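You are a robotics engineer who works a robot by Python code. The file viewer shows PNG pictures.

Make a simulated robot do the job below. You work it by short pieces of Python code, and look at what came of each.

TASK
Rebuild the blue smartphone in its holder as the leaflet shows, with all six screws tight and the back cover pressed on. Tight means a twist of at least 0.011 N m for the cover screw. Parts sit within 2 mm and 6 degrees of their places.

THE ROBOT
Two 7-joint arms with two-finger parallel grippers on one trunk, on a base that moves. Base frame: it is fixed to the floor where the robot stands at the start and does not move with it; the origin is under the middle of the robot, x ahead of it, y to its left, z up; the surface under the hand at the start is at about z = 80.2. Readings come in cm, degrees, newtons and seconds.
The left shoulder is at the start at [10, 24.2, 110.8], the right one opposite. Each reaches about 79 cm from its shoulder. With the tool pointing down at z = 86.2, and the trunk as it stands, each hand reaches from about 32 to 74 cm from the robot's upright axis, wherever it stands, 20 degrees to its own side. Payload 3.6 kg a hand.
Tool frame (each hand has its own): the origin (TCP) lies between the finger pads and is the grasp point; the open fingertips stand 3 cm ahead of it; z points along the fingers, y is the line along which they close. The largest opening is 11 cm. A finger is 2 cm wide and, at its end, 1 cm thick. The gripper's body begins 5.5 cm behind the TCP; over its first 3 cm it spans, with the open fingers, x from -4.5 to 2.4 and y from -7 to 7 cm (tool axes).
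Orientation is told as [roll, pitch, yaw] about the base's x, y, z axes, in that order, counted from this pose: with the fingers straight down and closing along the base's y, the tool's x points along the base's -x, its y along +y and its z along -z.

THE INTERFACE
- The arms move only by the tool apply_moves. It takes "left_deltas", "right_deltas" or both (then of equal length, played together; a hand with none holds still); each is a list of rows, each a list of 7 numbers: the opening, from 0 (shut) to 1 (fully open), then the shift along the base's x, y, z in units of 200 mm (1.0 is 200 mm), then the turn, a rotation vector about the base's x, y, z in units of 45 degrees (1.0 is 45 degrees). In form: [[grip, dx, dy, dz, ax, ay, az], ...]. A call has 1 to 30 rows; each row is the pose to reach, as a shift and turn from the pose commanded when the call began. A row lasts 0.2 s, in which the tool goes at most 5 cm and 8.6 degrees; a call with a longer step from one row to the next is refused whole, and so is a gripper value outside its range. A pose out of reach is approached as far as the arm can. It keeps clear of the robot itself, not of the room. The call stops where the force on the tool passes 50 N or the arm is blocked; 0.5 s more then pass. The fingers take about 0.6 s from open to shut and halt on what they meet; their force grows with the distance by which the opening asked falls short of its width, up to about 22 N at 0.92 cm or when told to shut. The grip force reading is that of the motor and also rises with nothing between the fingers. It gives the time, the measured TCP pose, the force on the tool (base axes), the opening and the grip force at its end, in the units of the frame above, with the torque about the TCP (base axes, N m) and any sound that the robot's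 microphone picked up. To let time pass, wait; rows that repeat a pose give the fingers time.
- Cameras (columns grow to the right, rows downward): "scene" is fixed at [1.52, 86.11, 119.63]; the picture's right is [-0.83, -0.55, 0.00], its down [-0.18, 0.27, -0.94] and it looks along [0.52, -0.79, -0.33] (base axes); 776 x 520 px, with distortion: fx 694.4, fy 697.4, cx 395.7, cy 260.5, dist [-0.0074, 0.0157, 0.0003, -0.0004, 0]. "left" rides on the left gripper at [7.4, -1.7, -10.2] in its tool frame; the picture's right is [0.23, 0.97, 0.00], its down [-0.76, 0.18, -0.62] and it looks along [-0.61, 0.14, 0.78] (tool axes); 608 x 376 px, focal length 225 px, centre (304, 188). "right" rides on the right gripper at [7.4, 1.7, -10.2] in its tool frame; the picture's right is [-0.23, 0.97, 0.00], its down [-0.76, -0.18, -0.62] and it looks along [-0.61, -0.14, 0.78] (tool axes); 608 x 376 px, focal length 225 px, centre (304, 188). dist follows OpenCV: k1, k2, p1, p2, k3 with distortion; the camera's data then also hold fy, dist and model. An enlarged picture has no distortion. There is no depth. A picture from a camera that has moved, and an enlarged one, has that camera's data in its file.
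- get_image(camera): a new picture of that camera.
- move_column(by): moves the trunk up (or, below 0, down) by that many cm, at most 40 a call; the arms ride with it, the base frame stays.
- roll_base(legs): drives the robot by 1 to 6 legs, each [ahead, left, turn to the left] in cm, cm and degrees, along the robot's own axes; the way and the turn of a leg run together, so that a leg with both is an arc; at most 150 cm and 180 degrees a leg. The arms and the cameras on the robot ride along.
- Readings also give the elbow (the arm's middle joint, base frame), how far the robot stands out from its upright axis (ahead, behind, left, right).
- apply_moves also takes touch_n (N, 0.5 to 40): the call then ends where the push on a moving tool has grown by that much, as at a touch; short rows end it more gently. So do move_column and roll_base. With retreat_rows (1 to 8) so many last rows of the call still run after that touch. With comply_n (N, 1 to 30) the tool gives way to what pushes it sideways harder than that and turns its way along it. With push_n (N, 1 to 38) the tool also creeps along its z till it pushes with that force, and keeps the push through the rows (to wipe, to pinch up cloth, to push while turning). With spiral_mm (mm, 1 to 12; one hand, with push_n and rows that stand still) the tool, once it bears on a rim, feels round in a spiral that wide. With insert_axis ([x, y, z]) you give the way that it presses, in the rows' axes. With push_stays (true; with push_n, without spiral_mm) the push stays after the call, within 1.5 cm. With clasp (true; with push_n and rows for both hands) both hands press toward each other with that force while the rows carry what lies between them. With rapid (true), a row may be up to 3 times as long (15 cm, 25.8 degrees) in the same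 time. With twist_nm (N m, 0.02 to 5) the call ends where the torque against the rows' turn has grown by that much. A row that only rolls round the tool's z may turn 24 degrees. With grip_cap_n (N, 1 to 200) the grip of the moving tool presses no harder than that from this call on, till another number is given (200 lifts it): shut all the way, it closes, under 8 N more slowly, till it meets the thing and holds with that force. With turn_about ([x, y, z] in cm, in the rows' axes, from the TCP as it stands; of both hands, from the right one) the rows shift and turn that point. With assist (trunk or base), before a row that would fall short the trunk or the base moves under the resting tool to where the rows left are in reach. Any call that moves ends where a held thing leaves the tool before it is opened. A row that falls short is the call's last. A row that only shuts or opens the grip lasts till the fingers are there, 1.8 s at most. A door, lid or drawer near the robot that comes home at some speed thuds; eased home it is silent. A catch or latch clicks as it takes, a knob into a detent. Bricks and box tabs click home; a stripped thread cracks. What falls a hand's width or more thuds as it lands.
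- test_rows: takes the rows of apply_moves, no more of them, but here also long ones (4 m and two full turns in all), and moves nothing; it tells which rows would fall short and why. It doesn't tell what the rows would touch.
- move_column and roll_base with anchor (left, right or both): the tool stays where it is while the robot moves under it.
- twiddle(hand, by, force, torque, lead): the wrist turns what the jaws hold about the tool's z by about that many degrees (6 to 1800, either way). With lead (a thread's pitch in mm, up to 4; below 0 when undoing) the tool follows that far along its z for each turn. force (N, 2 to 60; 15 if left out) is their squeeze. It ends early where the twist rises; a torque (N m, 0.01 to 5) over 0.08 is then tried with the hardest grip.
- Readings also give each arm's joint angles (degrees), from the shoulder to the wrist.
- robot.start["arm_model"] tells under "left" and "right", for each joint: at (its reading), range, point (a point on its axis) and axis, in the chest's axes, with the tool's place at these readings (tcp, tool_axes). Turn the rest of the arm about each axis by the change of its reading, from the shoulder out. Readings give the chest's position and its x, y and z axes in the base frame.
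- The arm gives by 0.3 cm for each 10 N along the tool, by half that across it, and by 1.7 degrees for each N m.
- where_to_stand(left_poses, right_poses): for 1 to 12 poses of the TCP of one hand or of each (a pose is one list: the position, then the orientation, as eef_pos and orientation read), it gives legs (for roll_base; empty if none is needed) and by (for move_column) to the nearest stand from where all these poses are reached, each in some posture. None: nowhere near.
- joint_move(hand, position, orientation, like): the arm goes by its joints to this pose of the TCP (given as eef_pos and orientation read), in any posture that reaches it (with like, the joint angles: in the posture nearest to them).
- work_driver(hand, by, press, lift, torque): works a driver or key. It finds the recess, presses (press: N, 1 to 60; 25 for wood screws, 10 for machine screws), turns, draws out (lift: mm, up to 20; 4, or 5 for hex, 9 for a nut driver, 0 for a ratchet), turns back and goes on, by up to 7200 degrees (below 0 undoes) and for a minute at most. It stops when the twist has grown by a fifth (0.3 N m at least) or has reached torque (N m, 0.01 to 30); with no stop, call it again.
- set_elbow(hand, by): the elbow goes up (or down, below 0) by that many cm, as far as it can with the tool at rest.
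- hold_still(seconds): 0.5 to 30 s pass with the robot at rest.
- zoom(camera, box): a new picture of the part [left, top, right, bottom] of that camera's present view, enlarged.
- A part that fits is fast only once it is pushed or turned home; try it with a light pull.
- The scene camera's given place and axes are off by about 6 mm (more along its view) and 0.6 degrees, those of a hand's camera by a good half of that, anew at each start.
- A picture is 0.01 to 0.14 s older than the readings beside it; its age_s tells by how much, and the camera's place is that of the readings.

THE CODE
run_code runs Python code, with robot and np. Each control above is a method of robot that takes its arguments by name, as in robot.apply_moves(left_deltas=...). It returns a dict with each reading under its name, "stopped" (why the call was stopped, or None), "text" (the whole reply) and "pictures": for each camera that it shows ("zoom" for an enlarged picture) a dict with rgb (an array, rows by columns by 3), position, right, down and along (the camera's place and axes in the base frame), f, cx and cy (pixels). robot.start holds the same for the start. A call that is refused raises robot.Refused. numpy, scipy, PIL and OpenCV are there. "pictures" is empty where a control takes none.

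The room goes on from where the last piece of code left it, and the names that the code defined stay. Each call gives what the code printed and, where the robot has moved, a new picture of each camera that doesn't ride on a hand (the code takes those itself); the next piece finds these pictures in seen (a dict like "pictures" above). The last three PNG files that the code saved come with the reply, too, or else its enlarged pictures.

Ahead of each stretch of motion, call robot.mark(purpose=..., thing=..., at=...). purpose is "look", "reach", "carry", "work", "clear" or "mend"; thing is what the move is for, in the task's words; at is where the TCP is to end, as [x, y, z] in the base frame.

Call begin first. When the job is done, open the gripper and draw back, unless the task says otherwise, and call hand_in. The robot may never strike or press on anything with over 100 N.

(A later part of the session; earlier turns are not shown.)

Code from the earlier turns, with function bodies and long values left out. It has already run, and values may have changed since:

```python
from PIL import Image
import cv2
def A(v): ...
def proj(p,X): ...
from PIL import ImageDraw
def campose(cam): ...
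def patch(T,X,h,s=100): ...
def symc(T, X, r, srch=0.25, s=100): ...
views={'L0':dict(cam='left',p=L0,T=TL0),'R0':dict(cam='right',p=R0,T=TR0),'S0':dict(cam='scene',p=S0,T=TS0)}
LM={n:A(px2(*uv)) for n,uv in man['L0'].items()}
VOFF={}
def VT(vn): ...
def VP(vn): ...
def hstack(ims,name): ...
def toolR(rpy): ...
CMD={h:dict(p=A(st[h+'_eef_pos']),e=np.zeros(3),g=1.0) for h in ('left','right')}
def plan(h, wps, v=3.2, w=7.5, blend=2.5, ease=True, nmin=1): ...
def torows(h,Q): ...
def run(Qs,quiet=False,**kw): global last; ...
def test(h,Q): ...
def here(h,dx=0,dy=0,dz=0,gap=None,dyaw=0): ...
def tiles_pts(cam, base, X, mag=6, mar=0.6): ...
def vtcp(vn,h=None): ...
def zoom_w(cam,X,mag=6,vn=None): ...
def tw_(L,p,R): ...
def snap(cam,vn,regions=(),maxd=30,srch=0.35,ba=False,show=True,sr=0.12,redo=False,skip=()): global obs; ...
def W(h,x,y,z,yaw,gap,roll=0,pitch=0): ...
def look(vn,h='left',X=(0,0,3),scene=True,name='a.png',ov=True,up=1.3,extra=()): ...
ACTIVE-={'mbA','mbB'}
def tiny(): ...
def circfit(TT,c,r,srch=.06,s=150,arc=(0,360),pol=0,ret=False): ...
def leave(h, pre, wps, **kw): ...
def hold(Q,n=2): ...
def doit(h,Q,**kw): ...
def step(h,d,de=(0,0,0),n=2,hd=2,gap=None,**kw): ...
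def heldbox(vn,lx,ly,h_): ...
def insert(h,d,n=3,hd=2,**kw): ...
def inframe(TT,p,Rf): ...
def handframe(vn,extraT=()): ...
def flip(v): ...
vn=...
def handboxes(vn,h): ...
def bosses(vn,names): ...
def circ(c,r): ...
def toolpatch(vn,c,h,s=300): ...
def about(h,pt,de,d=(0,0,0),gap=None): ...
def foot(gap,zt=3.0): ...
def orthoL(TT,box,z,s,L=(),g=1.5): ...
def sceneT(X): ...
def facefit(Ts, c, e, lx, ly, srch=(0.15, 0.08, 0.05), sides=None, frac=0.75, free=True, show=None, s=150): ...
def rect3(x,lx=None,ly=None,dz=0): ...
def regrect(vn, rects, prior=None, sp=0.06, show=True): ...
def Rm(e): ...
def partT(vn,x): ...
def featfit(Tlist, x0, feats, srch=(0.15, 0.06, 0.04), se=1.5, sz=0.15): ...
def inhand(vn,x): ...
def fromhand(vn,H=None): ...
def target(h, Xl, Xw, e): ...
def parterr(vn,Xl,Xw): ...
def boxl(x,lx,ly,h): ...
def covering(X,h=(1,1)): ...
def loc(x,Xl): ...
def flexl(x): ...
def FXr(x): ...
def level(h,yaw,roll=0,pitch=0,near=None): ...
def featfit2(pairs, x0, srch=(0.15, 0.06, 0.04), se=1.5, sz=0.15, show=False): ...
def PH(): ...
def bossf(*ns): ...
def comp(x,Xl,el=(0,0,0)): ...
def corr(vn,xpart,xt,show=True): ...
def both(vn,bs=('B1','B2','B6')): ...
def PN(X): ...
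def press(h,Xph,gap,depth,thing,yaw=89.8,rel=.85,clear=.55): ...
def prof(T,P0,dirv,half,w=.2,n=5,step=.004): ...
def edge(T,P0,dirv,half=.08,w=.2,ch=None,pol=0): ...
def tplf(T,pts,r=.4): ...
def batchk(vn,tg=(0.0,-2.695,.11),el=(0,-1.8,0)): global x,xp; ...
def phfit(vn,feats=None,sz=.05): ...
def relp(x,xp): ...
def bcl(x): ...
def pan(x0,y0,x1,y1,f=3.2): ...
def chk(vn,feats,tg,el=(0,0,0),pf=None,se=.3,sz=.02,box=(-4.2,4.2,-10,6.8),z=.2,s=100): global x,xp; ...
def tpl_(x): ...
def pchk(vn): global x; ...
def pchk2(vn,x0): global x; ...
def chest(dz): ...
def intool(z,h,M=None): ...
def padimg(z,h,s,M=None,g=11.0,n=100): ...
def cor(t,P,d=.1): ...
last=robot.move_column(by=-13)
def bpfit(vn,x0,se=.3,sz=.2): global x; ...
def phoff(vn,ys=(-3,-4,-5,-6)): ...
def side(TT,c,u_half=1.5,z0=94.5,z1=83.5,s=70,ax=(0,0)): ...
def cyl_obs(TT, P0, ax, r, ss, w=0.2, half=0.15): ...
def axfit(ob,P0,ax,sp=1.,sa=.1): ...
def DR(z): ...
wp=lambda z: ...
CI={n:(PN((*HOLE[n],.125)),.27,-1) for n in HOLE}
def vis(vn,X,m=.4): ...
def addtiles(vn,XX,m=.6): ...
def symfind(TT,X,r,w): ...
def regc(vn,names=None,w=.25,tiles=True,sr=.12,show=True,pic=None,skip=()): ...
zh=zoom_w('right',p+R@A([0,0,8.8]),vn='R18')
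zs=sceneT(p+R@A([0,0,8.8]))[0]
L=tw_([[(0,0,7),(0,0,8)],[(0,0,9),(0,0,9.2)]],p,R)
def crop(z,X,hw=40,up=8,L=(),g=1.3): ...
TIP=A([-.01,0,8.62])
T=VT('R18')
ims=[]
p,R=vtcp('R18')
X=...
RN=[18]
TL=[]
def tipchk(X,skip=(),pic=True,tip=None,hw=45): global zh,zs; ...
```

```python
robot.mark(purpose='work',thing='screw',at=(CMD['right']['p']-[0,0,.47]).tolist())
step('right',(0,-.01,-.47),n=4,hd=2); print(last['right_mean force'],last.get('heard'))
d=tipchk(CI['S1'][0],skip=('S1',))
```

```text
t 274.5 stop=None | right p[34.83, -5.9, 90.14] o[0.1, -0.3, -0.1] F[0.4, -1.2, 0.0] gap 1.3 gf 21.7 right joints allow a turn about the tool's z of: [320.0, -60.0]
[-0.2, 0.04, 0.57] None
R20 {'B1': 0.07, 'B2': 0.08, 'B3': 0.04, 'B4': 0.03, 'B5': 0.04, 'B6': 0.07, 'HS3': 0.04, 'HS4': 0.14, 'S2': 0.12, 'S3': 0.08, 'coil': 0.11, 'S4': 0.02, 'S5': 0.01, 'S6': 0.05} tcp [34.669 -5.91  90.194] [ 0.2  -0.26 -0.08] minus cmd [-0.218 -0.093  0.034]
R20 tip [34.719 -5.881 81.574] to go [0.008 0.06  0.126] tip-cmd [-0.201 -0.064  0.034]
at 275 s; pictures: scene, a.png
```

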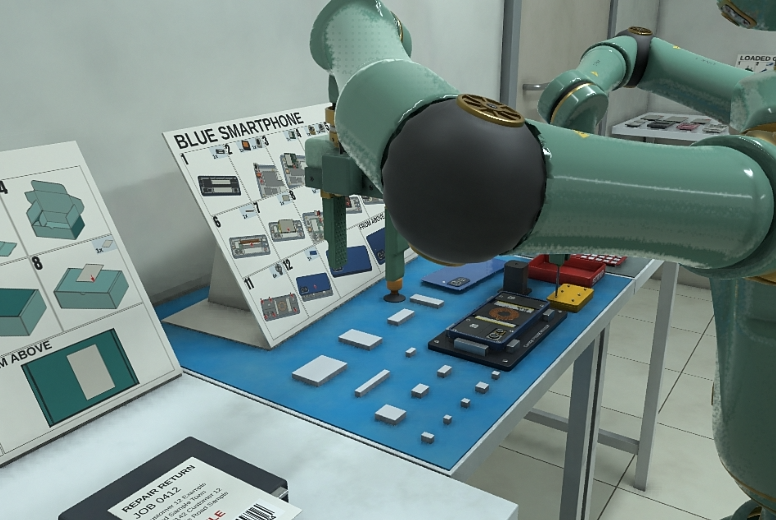

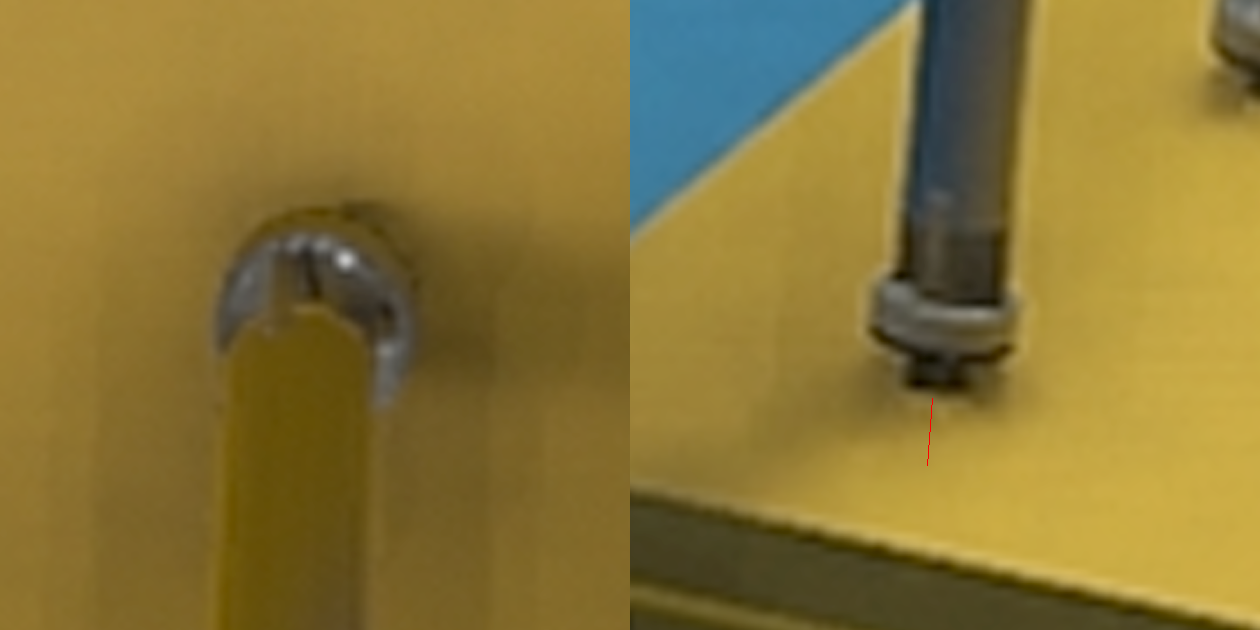

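```python
h='right'
run({h:A([here(h,0,.02,z) for z in (-.08,-.08,0.05,.25,.5,.85,1.2,1.2)])}); print(last.get('heard'))
d=tipchk(CI['S1'][0]+[0,0,1.],skip=('S1',))
```

```text
t 276.3 stop=None | right p[34.81, -5.83, 91.05] o[0.1, -0.3, 0.0] F[0.8, -0.4, 0.2] gap 1.3 gf 22.1 right joints allow a turn about the tool's z of: [320.0, -60.0]
None
R21 {'B1': 0.17, 'B2': 0.14, 'B3': 0.02, 'B4': 0.01, 'B5': 0.03, 'B6': 0.06, 'HS1': 0.14, 'HS3': 0.04, 'HS4': 0.15, 'S2': 0.06, 'S3': 0.07, 'coil': 0.13, 'S4': 0.03, 'S5': 0.03, 'S6': 0.02} tcp [34.723 -5.874 91.274] [ 0.17 -0.21 -0.04] minus cmd [-0.164 -0.077 -0.086]
R21 tip [34.764 -5.849 82.654] to go [-0.037  0.028  0.046] tip-cmd [-0.156 -0.052 -0.086]
at 276 s; pictures: scene, a.png
```

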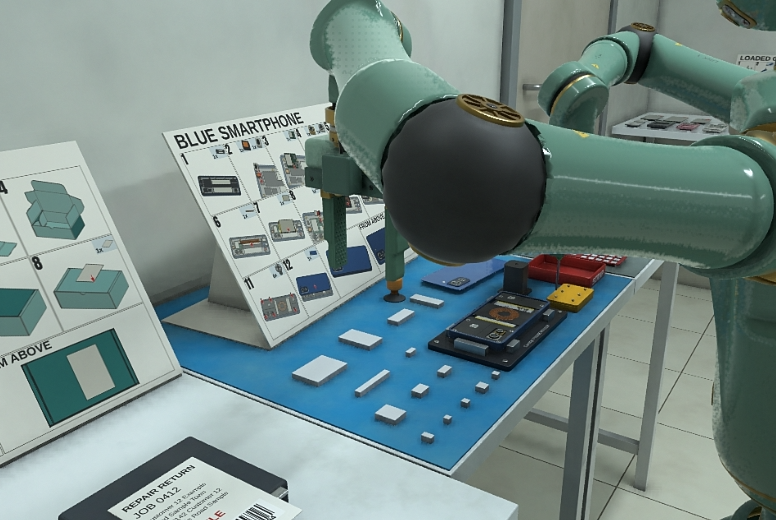

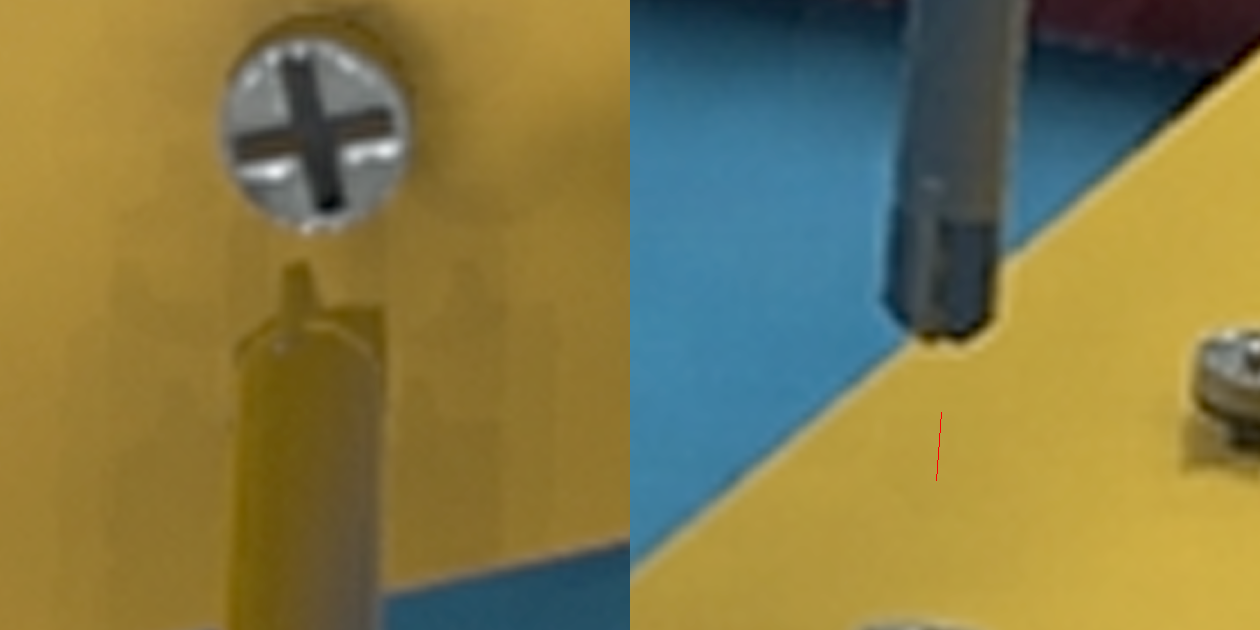

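```python
ims=[]
for v in ('R18','R21'):
    T=VT(v)
    for n in ('S1','S2','S4'):
        X0,q=symc(T,CI[n][0],.22,.15); print(v,n,np.round(X0-CI[n][0],3),round(q,2))
        ims.append(cv2.resize(patch(T,CI[n][0],.3,200).astype(np.uint8),(300,300),interpolation=cv2.INTER_CUBIC))
hstack(ims,'a.png')
zz=[sceneT(A([33.4,-7,81.6]))[0] for i in range(6)]; zm_=dict(zz[0]); zm_['rgb']=np.mean([z['rgb'].astype(float) for z in zz],0).astype(np.float32)
ims=[crop(zm_,CI[n][0]-[0,0,.1],hw=20,up=8) for n in ('S1','S2','S3','S4','S5')]; hstack(ims,'b.png')
crop(zm_,A([33.4,-8,81.3]),hw=170,up=3).save('c.png')
```

```text
R18 S1 [ 0.003 -0.002  0.   ] 0.61
R18 S2 [ 0.002 -0.001  0.   ] 0.58
R18 S4 [0.    0.001 0.   ] 0.66
R21 S1 [ 0.012 -0.027  0.   ] 0.67
R21 S2 [ 0.006 -0.005  0.   ] 0.62
R21 S4 [ 0.    -0.002  0.   ] 0.66
code231:3: RuntimeWarning: invalid value encountered in power
  o=cv2.warpAffine(im,M,(2*hw*up,2*hw*up),flags=cv2.INTER_CUBIC); o=Image.fromarray((255*(o/255.)**(1/g)).astype(np.uint8)); d=ImageDraw.Draw(o)
code231:3: RuntimeWarning: invalid value encountered in cast
  o=cv2.warpAffine(im,M,(2*hw*up,2*hw*up),flags=cv2.INTER_CUBIC); o=Image.fromarray((255*(o/255.)**(1/g)).astype(np.uint8)); d=ImageDraw.Draw(o)
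at 276 s; pictures: a.png, b.png, c.png
```

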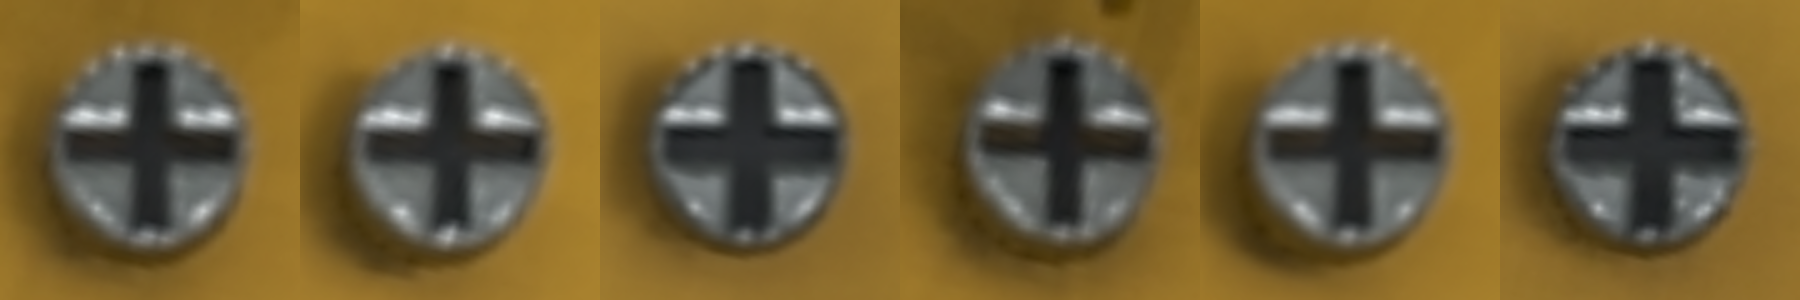

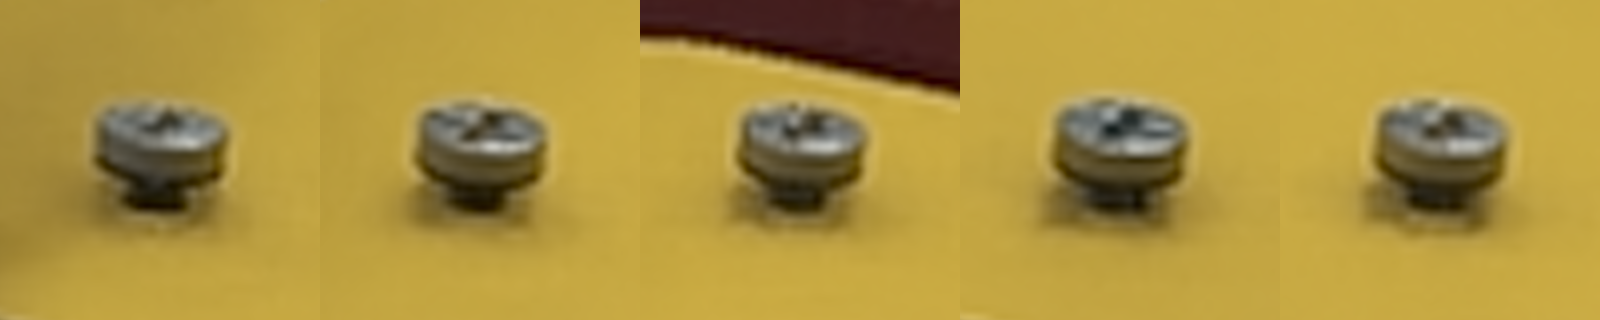

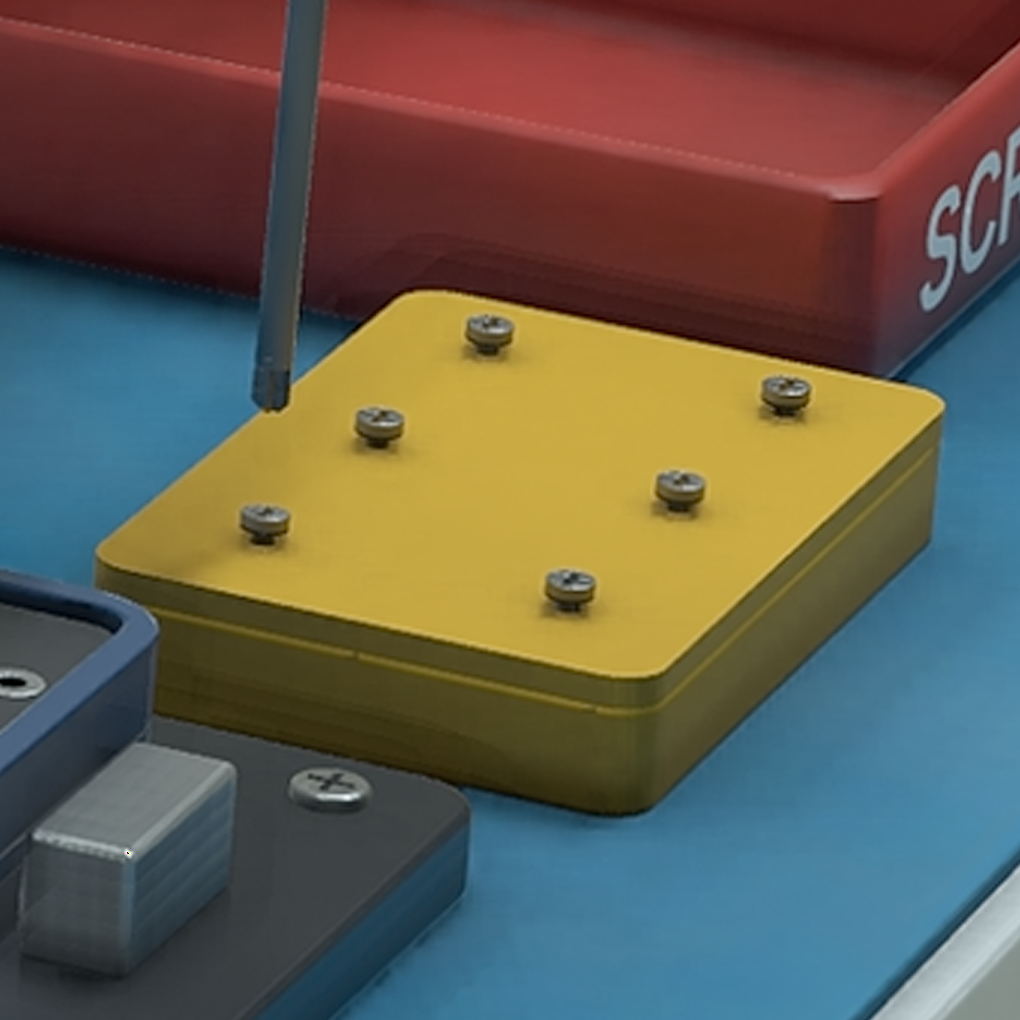

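```python
h='right'
robot.mark(purpose='mend',thing='screw',at=(CMD[h]['p']-[0,0,1.3]).tolist())
run({h:A([here(h,0,.02,z) for z in (-.4,-.75,-.95,-1.1,-1.22,-1.32,-1.32,-1.32)])}); print(last['right_mean force'],last.get('heard'))
d=tipchk(CI['S1'][0],skip=('S1',))
```

```text
t 278.0 stop=None | right p[34.93, -5.64, 90.16] o[0.1, -0.3, -0.1] F[0.5, 0.1, 2.6] gap 1.3 gf 22.1 right joints allow a turn about the tool's z of: [320.0, -60.0]
[0.21, 0.59, 2.99] None
R22 {'B1': 0.15, 'B2': 0.12, 'B3': 0.01, 'B4': 0.01, 'B5': 0.04, 'B6': 0.07, 'HS3': 0.06, 'HS4': 0.16, 'S2': 0.07, 'S3': 0.04, 'coil': 0.14, 'S4': 0.04, 'S5': 0.02, 'S6': 0.05} tcp [34.613 -5.799 90.174] [ 0.14 -0.26 -0.09] minus cmd [-0.274 -0.022  0.134]
R22 tip [34.662 -5.779 81.554] to go [ 0.065 -0.042  0.146] tip-cmd [-0.258 -0.002  0.134]
at 278 s; pictures: scene, a.png
```

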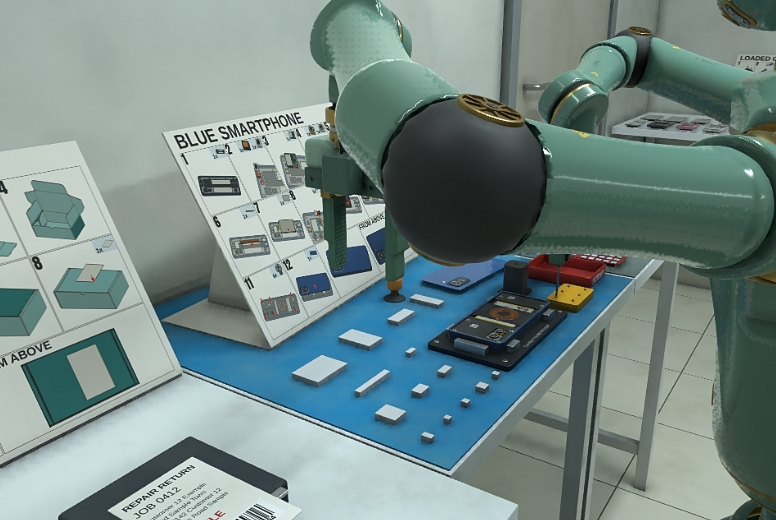

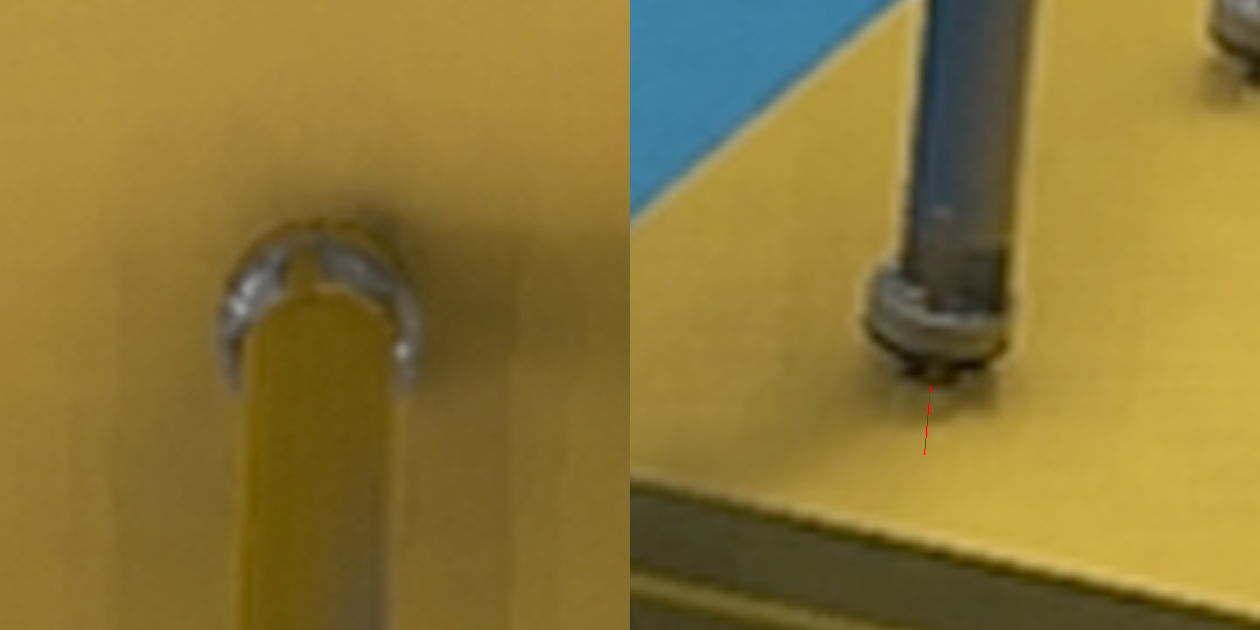

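```python
step(h,(.06,-.035,.06),n=2,hd=2); print(last['right_mean force'],last.get('heard'))
d=tipchk(CI['S1'][0],skip=('S1',))
```

```text
t 279.0 stop=None | right p[34.95, -5.86, 90.12] o[0.1, -0.3, -0.1] F[-0.3, 0.1, 3.5] gap 1.3 gf 22.3 right joints allow a turn about the tool's z of: [320.0, -60.0]
[-0.24, -0.32, 3.89] None
R23 {'B1': 0.09, 'B2': 0.1, 'B3': 0.02, 'B4': 0.03, 'B5': 0.04, 'B6': 0.08, 'HS3': 0.06, 'HS4': 0.16, 'S2': 0.08, 'S3': 0.06, 'coil': 0.12, 'S4': 0.07, 'S5': 0.02, 'S6': 0.01} tcp [34.687 -5.768 90.157] [ 0.18 -0.25 -0.08] minus cmd [-0.26   0.044  0.057]
R23 tip [34.734 -5.741 81.538] to go [-0.007 -0.08   0.162] tip-cmd [-0.246  0.071  0.058]
at 279 s; pictures: scene, a.png
```

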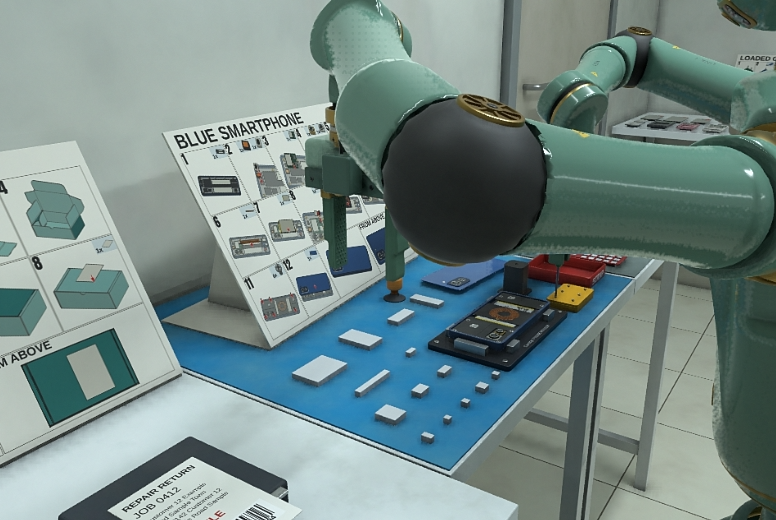

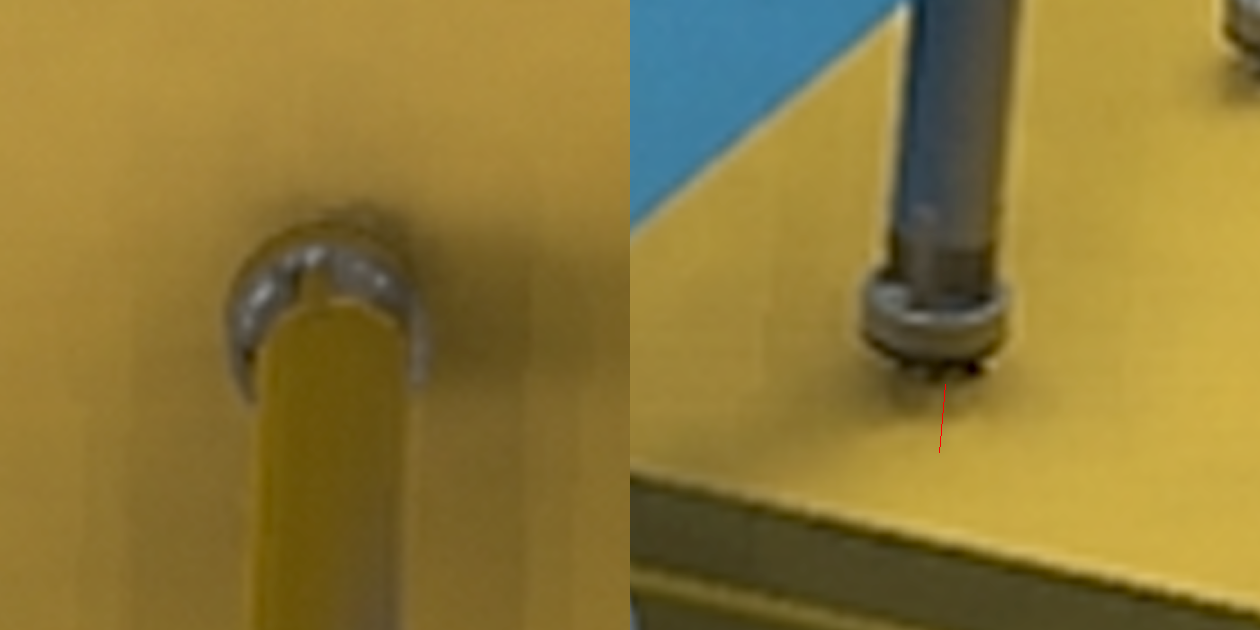

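```python
run({h:A([here(h,-.01,-.03,z) for z in (.06,.12,.18,.24,.31,.4,.52,.7,.9,.9)])}); print(last.get('heard'))
d=tipchk(CI['S1'][0]+[0,0,.3],skip=('S1',))
```

```text
t 281.3 stop=None | right p[34.87, -5.94, 90.87] o[0.1, -0.3, -0.1] F[0.8, -0.7, -0.3] gap 1.3 gf 21.9 right joints allow a turn about the tool's z of: [320.0, -60.0]
None
R24 {'B1': 0.14, 'B2': 0.14, 'B3': 0.05, 'B4': 0.04, 'B5': 0.05, 'B6': 0.06, 'HS1': 0.21, 'HS3': 0.03, 'HS4': 0.15, 'S2': 0.08, 'S3': 0.07, 'coil': 0.12, 'S4': 0.03, 'S5': 0.02, 'S6': 0.01} tcp [34.752 -5.901 90.922] [ 0.19 -0.2  -0.04] minus cmd [-0.186 -0.059 -0.078]
R24 tip [34.791 -5.873 82.302] to go [-0.064  0.052 -0.302] tip-cmd [-0.179 -0.031 -0.078]
at 281 s; pictures: scene, a.png
```

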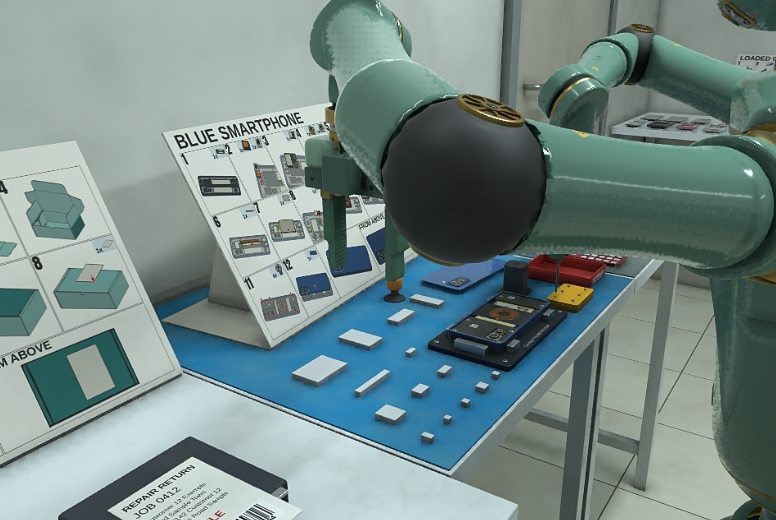

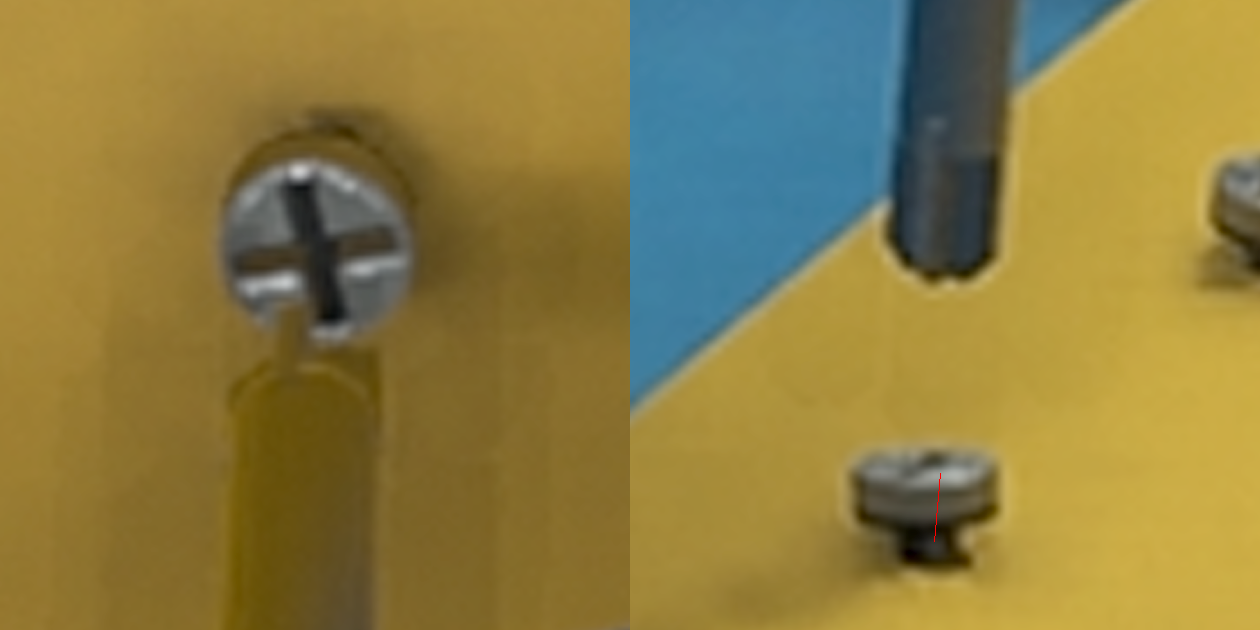

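```python
S=CI['S1'][0]
QR=leave('right',[(0,0,.7),(0,0,2.)],[here('right',1.5,-5,5.5),W('right',47,-30,100,0,0)])
QL=plan('left',[W('left',37,10,96,90,3),W('left',S[0]+.2,S[1]+.6,89,90,1.4),W('left',S[0],S[1],81.7+.6+3.03,90,1.4)])
QL=np.concatenate([here('left')[None],QL]); print(len(QL),len(QR),test('left',QL),test('right',QR))
assert 'every row is in reach' in test('left',QL) and 'every row is in reach' in test('right',QR)
n=max(len(QL),len(QR)); print([round(float(np.linalg.norm((QL[min(i,len(QL)-1)]-QR[min(i,len(QR)-1)])[:2])),0) for i in range(n)])
robot.mark(purpose='reach',thing='screw',at=[S[0],S[1],84.62])
run({'left':hold(QL,2),'right':QR},grip_cap_n=200)
LN=[121]
def lview(X,skip=(),w=.35,show=True,cam='left'):
    N=LN if cam=='left' else RN; N[0]+=1; vn=cam[0].upper()+'%d'%N[0]
    p_=campose(cam); views[vn]=dict(cam=cam,p=p_,T=[],st=last,cmd={k:(CMD[k]['p'].copy(),CMD[k]['e'].copy()) for k in CMD}); VOFF[vn]=np.zeros(6)
    views[vn]['T']+=tiles_pts(cam,VP(vn),[A(X)],mar=.9); regc(vn,skip=skip,w=w,show=show); return vn
vn=lview(S,skip=('S1',)); p,R=vtcp(vn); print(last['left_joint angles'],last['left_elbow'])
X0,q=symc(VT(vn),S,.22,.15); print(X0-S,q,'in tool',R.T@(X0-p))
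look(vn,'left',X=(0,0,3.4))
```

```text
18 14 left hand would fall short: row 12, 13, 14, 15, 16, 17, 18 (row 12: the arm would meet the other arm; short by 1.6 cm and 0.0 degrees; the last pose is in reach with the trunk moved by 20.0 cm; with assist the robot looks for a place from which the rows are in reach) every row is in reach
Traceback (most recent call last):
  File "code240", line 5, in <module>
    assert 'every row is in reach' in test('left',QL) and 'every row is in reach' in test('right',QR)
           ^^^^^^^^^^^^^^^^^^^^^^^^^^^^^^^^^^^^^^^^^^^^^^^^^^^^^^^^^^^^^^^^^^^^^^^^^^^^^^^^^^^^^^^^^^
AssertionError
at 281 s; pictures: scene
```

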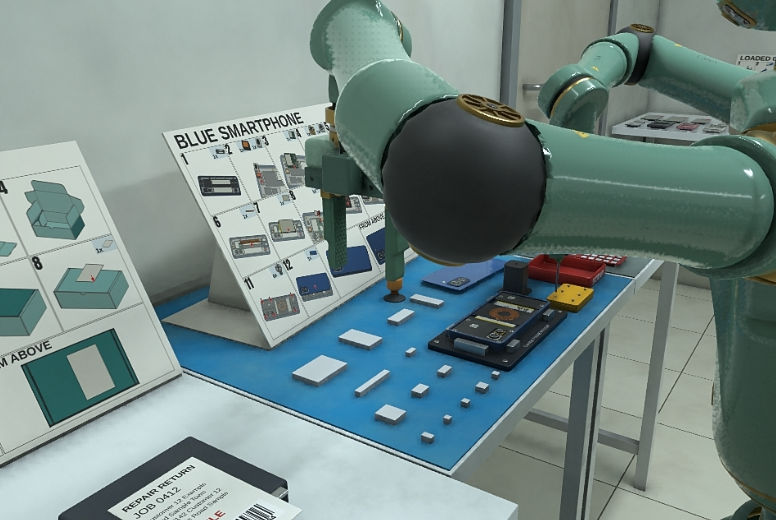

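```python
def test2(QL,QR):
    n=max(len(QL),len(QR)); f=lambda Q:np.concatenate([Q,np.repeat(Q[-1:],n-len(Q),0)])
    return robot.test_rows(left_deltas=torows('left',f(QL)),right_deltas=torows('right',f(QR)))['text']
t=test2(QL,QR); print(t); assert 'every row is in reach' in t
robot.mark(purpose='reach',thing='screw',at=[S[0],S[1],84.62])
run({'left':hold(QL,2),'right':QR},grip_cap_n=200)
LN=[121]
def lview(X,skip=(),w=.35,show=True,cam='left'):
    N=LN if cam=='left' else RN; N[0]+=1; vn=cam[0].upper()+'%d'%N[0]
    p_=campose(cam); views[vn]=dict(cam=cam,p=p_,T=[],st=last,cmd={k:(CMD[k]['p'].copy(),CMD[k]['e'].copy()) for k in CMD}); VOFF[vn]=np.zeros(6)
    views[vn]['T']+=tiles_pts(cam,VP(vn),[A(X)],mar=.9); regc(vn,skip=skip,w=w,show=show); return vn
vn=lview(S,skip=('S1',)); p,R=vtcp(vn); print(last['left_joint angles'],last['left_elbow'])
X0,q=symc(VT(vn),S,.22,.15); print(X0-S,q,'in tool',R.T@(X0-p))
look(vn,'left',X=(0,0,3.4))
```

```text
every row is in reach
t 285.3 stop=None | left p[34.72, -5.94, 85.3] o[0.0, -0.1, 89.7] F[-0.2, 1.5, 0.1] gap 1.37 gf 0.0 | right p[47.11, -30.0, 99.95] o[0.1, -0.3, -0.1] F[-0.2, 0.9, 0.3] gap 1.3 gf 21.9 left joints allow a turn about the tool's z of: [160.0, -220.0] right joints allow a turn about the tool's z of: [350.0, 0.0]
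L122 {'B3': 0.08, 'HS3': 0.07, 'S2': 0.17, 'S3': 0.03, 'S4': 0.02, 'S5': 0.07, 'S6': 0.03} tcp [34.672 -5.96  85.319] [-5.000e-02 -1.100e-01  8.971e+01] minus cmd [-0.155 -0.079  0.059]
[104.8, 3.0, -91.7, 105.3, -126.1, 107.6, -22.0] [37.96, 22.66, 105.21]
[ 0.06997751 -0.04484417  0.        ] 0.8054087 in tool [-0.08753402 -0.12099839  3.61901994]
at 285 s; pictures: scene, a.png
```

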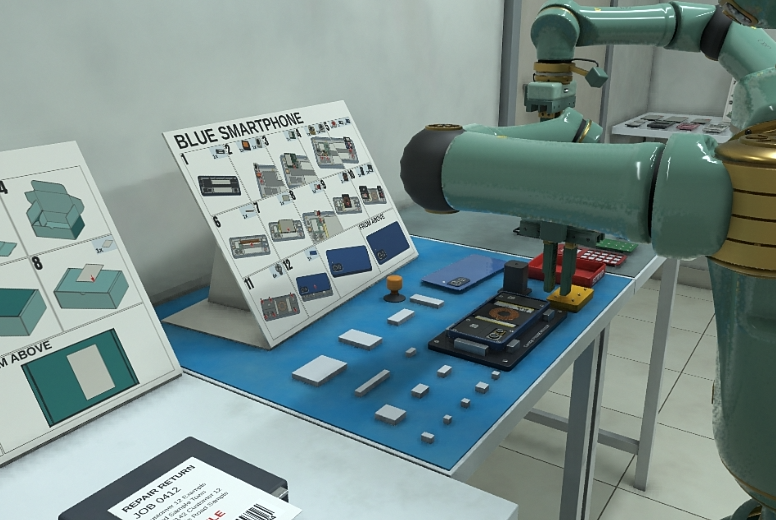

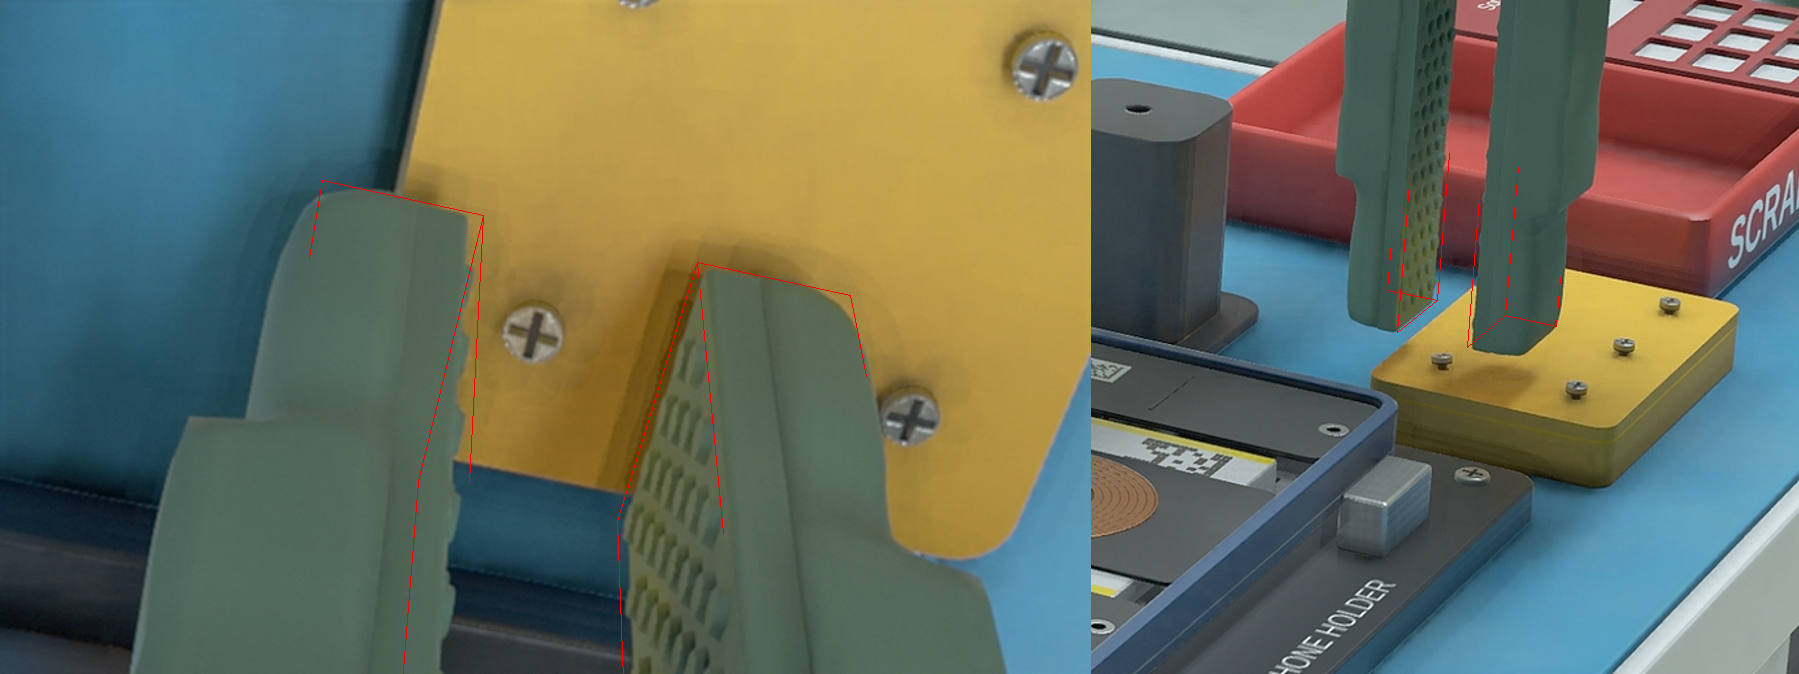

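```python
def pat(T,X,h=.35,n=350,marks=()):
    im=Image.fromarray((255*(cv2.resize(patch(T,X,h,200),(n,n),interpolation=cv2.INTER_CUBIC).clip(0,255)/255)**(1/1.3)).astype(np.uint8)); d=ImageDraw.Draw(im); k=n/2/h
    d.line([(n/2-6,n/2),(n/2+6,n/2)],fill=(255,0,0)); d.line([(n/2,n/2-6),(n/2,n/2+6)],fill=(255,0,0)); d.ellipse([n/2-.19*k,n/2-.19*k,n/2+.19*k,n/2+.19*k],outline=(255,0,0)); return im
hstack([pat(VT('R24'),S),pat(VT('L122'),S),pat(VT('L122'),CI['S4'][0]),pat(VT('L122'),CI['S2'][0]),pat(VT('L122'),CI['S5'][0])],'a.png')
zz=[sceneT(A([33.4,-7,81.6]))[0] for i in range(3)]; zs=dict(zz[0]); zs['rgb']=np.mean([z['rgb'].astype(float) for z in zz],0).astype(np.uint8)
hstack([crop(zs,CI[n][0]-[0,0,.1],hw=20,up=10,L=[[CI[n][0]+[0,0,.3],CI[n][0]-[0,0,.54]]]) for n in ('S1','S4','S5')],'b.png')
print(symc(VT('R24'),S,.16,.15)[0]-S)
```

```text
[ 0.12641458 -0.03731556  0.        ]
at 285 s; pictures: a.png, b.png
```

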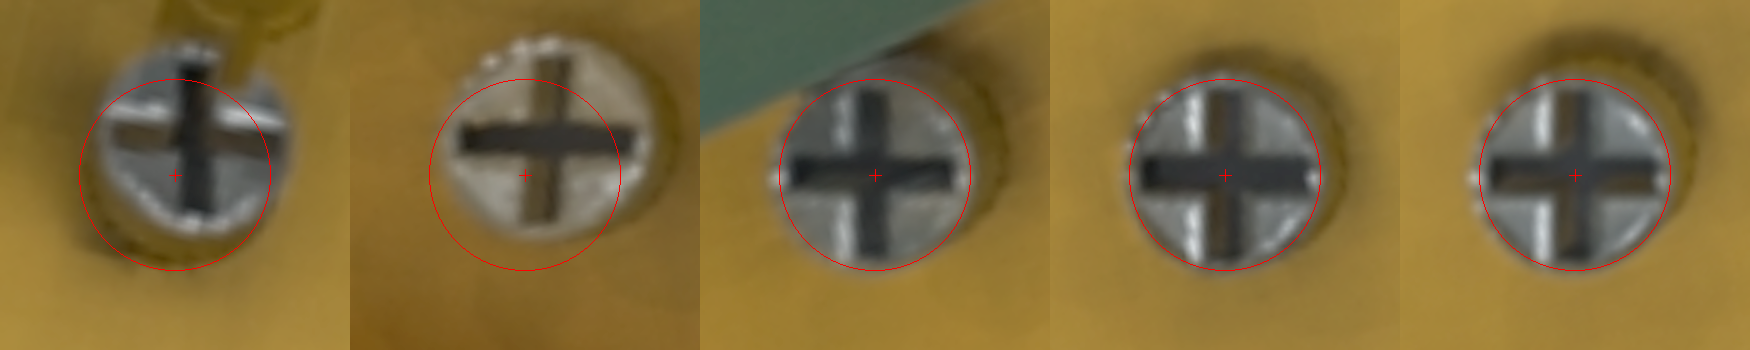

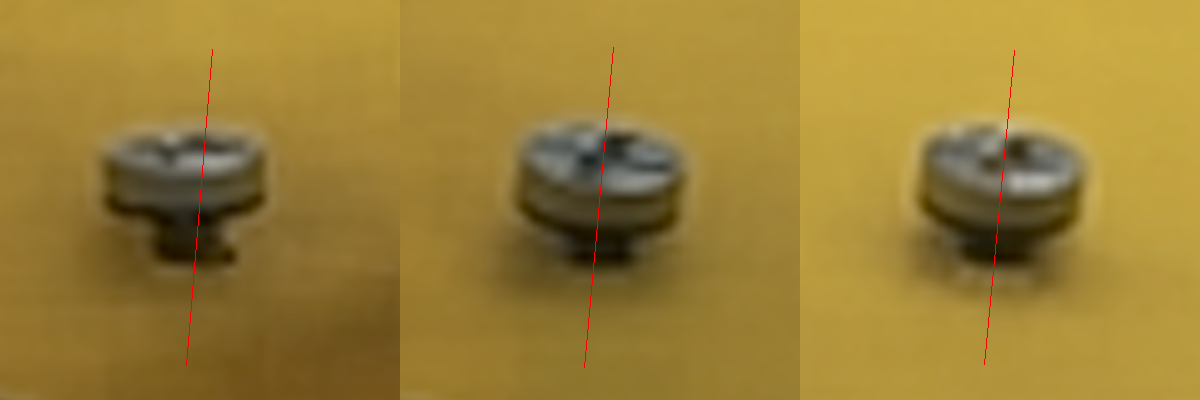

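```python
h='left'
a=here(h); b=here(h,.04,.10,-.69,gap=1.0,dyaw=-28.7)
Q=A([a+(b-a)*A([u,u,w_,0,0,u,w_]) for u,w_ in ((.2,.05),(.48,.2),(.76,.42),(1,.7),(1,.92),(1,1),(1,1),(1,1))])
doit(h,Q)
vn=lview(S,skip=('S1',)); p,R=vtcp(vn); print('hole axis/head top in tool',np.round(R.T@(S-p),3))
def look2(vn,X,hw=70):
    zh=zoom_w(views[vn]['cam'],X,vn=vn); zs=sceneT(X)[0]; p,R=vtcp(vn); L=tw_([[(0,0,2.6),(0,0,2.8)],[(0,0,3.7),(0,0,3.9)]],p,R)
    hstack([crop(zh,X,hw=105,up=3,L=L),crop(zs,X,hw=105,up=3,L=L)],'a.png')
look2(vn,S)
```

```text
t 287.1 stop=None | left p[34.91, -5.79, 84.61] o[0.2, -0.1, 61.7] F[0.3, -0.1, -0.1] gap 1.1 gf 0.0 left joints allow a turn about the tool's z of: [130.0, -240.0]
L123 {'HS3': 0.05, 'S2': 0.03, 'S3': 0.04, 'S4': 0.09, 'S5': 0.01, 'S6': 0.05} tcp [34.758 -5.732 84.644] [ 0.2  -0.13 61.52] minus cmd [-0.109  0.049  0.074]
hole axis/head top in tool [ 0.099 -0.025  2.944]
at 287 s; pictures: scene, a.png
```

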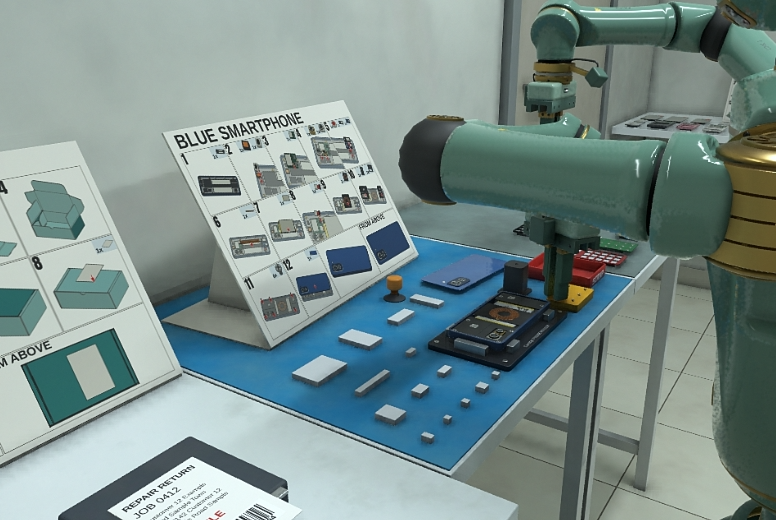

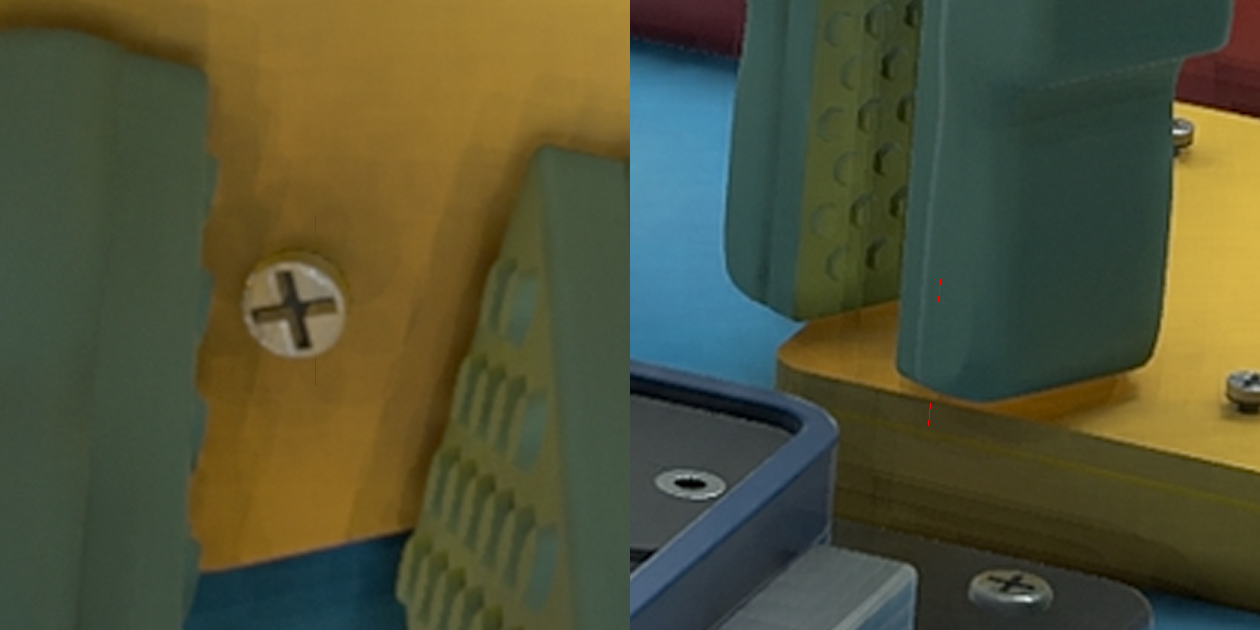

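```python
step(h,(-.03,-.05,-.04),n=1,hd=2)
vn=lview(S,skip=('S1',)); p,R=vtcp(vn); print('hole axis/head top in tool',np.round(R.T@(S-p),3)); tiny()
```

```text
t 287.8 stop=None | left p[34.9, -5.8, 84.61] o[0.2, -0.1, 61.7] F[0.1, 0.8, 1.2] gap 1.1 gf 0.0 left joints allow a turn about the tool's z of: [130.0, -240.0]
L124 {'B6': 0.03, 'HS3': 0.08, 'S2': 0.06, 'S3': 0.03, 'S4': 0.06, 'S5': 0.03, 'S6': 0.05} tcp [34.772 -5.746 84.619] [ 0.21 -0.12 61.53] minus cmd [-0.065  0.085  0.089]
hole axis/head top in tool [ 0.093 -0.006  2.919]
at 288 s; pictures: scene, n.png
```

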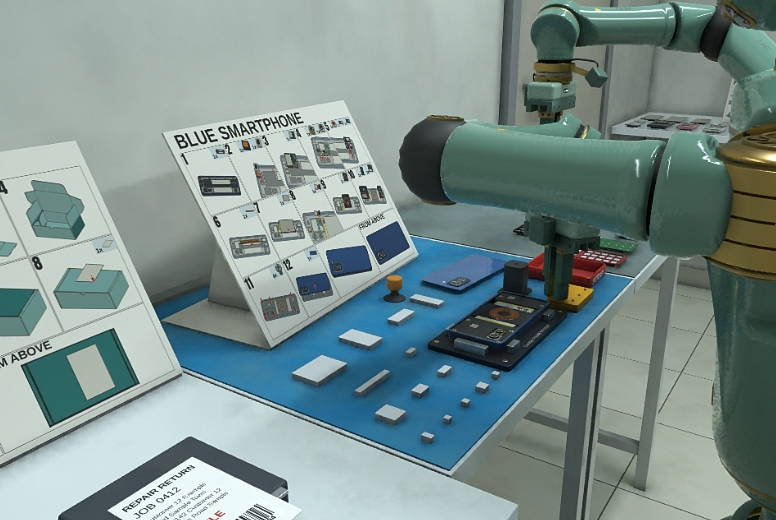

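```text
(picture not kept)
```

```python
run({h:A([here(h,gap=.6),here(h,gap=.1),here(h,gap=.1)])})
vn=lview(S,skip=('S1',)); p,R=vtcp(vn); print('hole axis/head top in tool',np.round(R.T@(S-p),3)); look2(vn,S)
```

```text
t 289.0 stop=None | left p[34.86, -5.84, 84.6] o[0.2, 0.0, 61.1] F[0.0, -1.3, -0.1] gap 0.29 gf 22.5 left joints allow a turn about the tool's z of: [130.0, -240.0]
L125 {'HS3': 0.04, 'HS4': 0.23, 'S2': 0.17, 'S3': 0.02, 'S4': 0.09, 'S5': 0.03, 'S6': 0.04} tcp [34.733 -5.784 84.584] [ 0.12  0.07 61.  ] minus cmd [-0.104  0.047  0.054]
hole axis/head top in tool [ 0.032 -0.018  2.884]
at 289 s; pictures: scene, a.png
```

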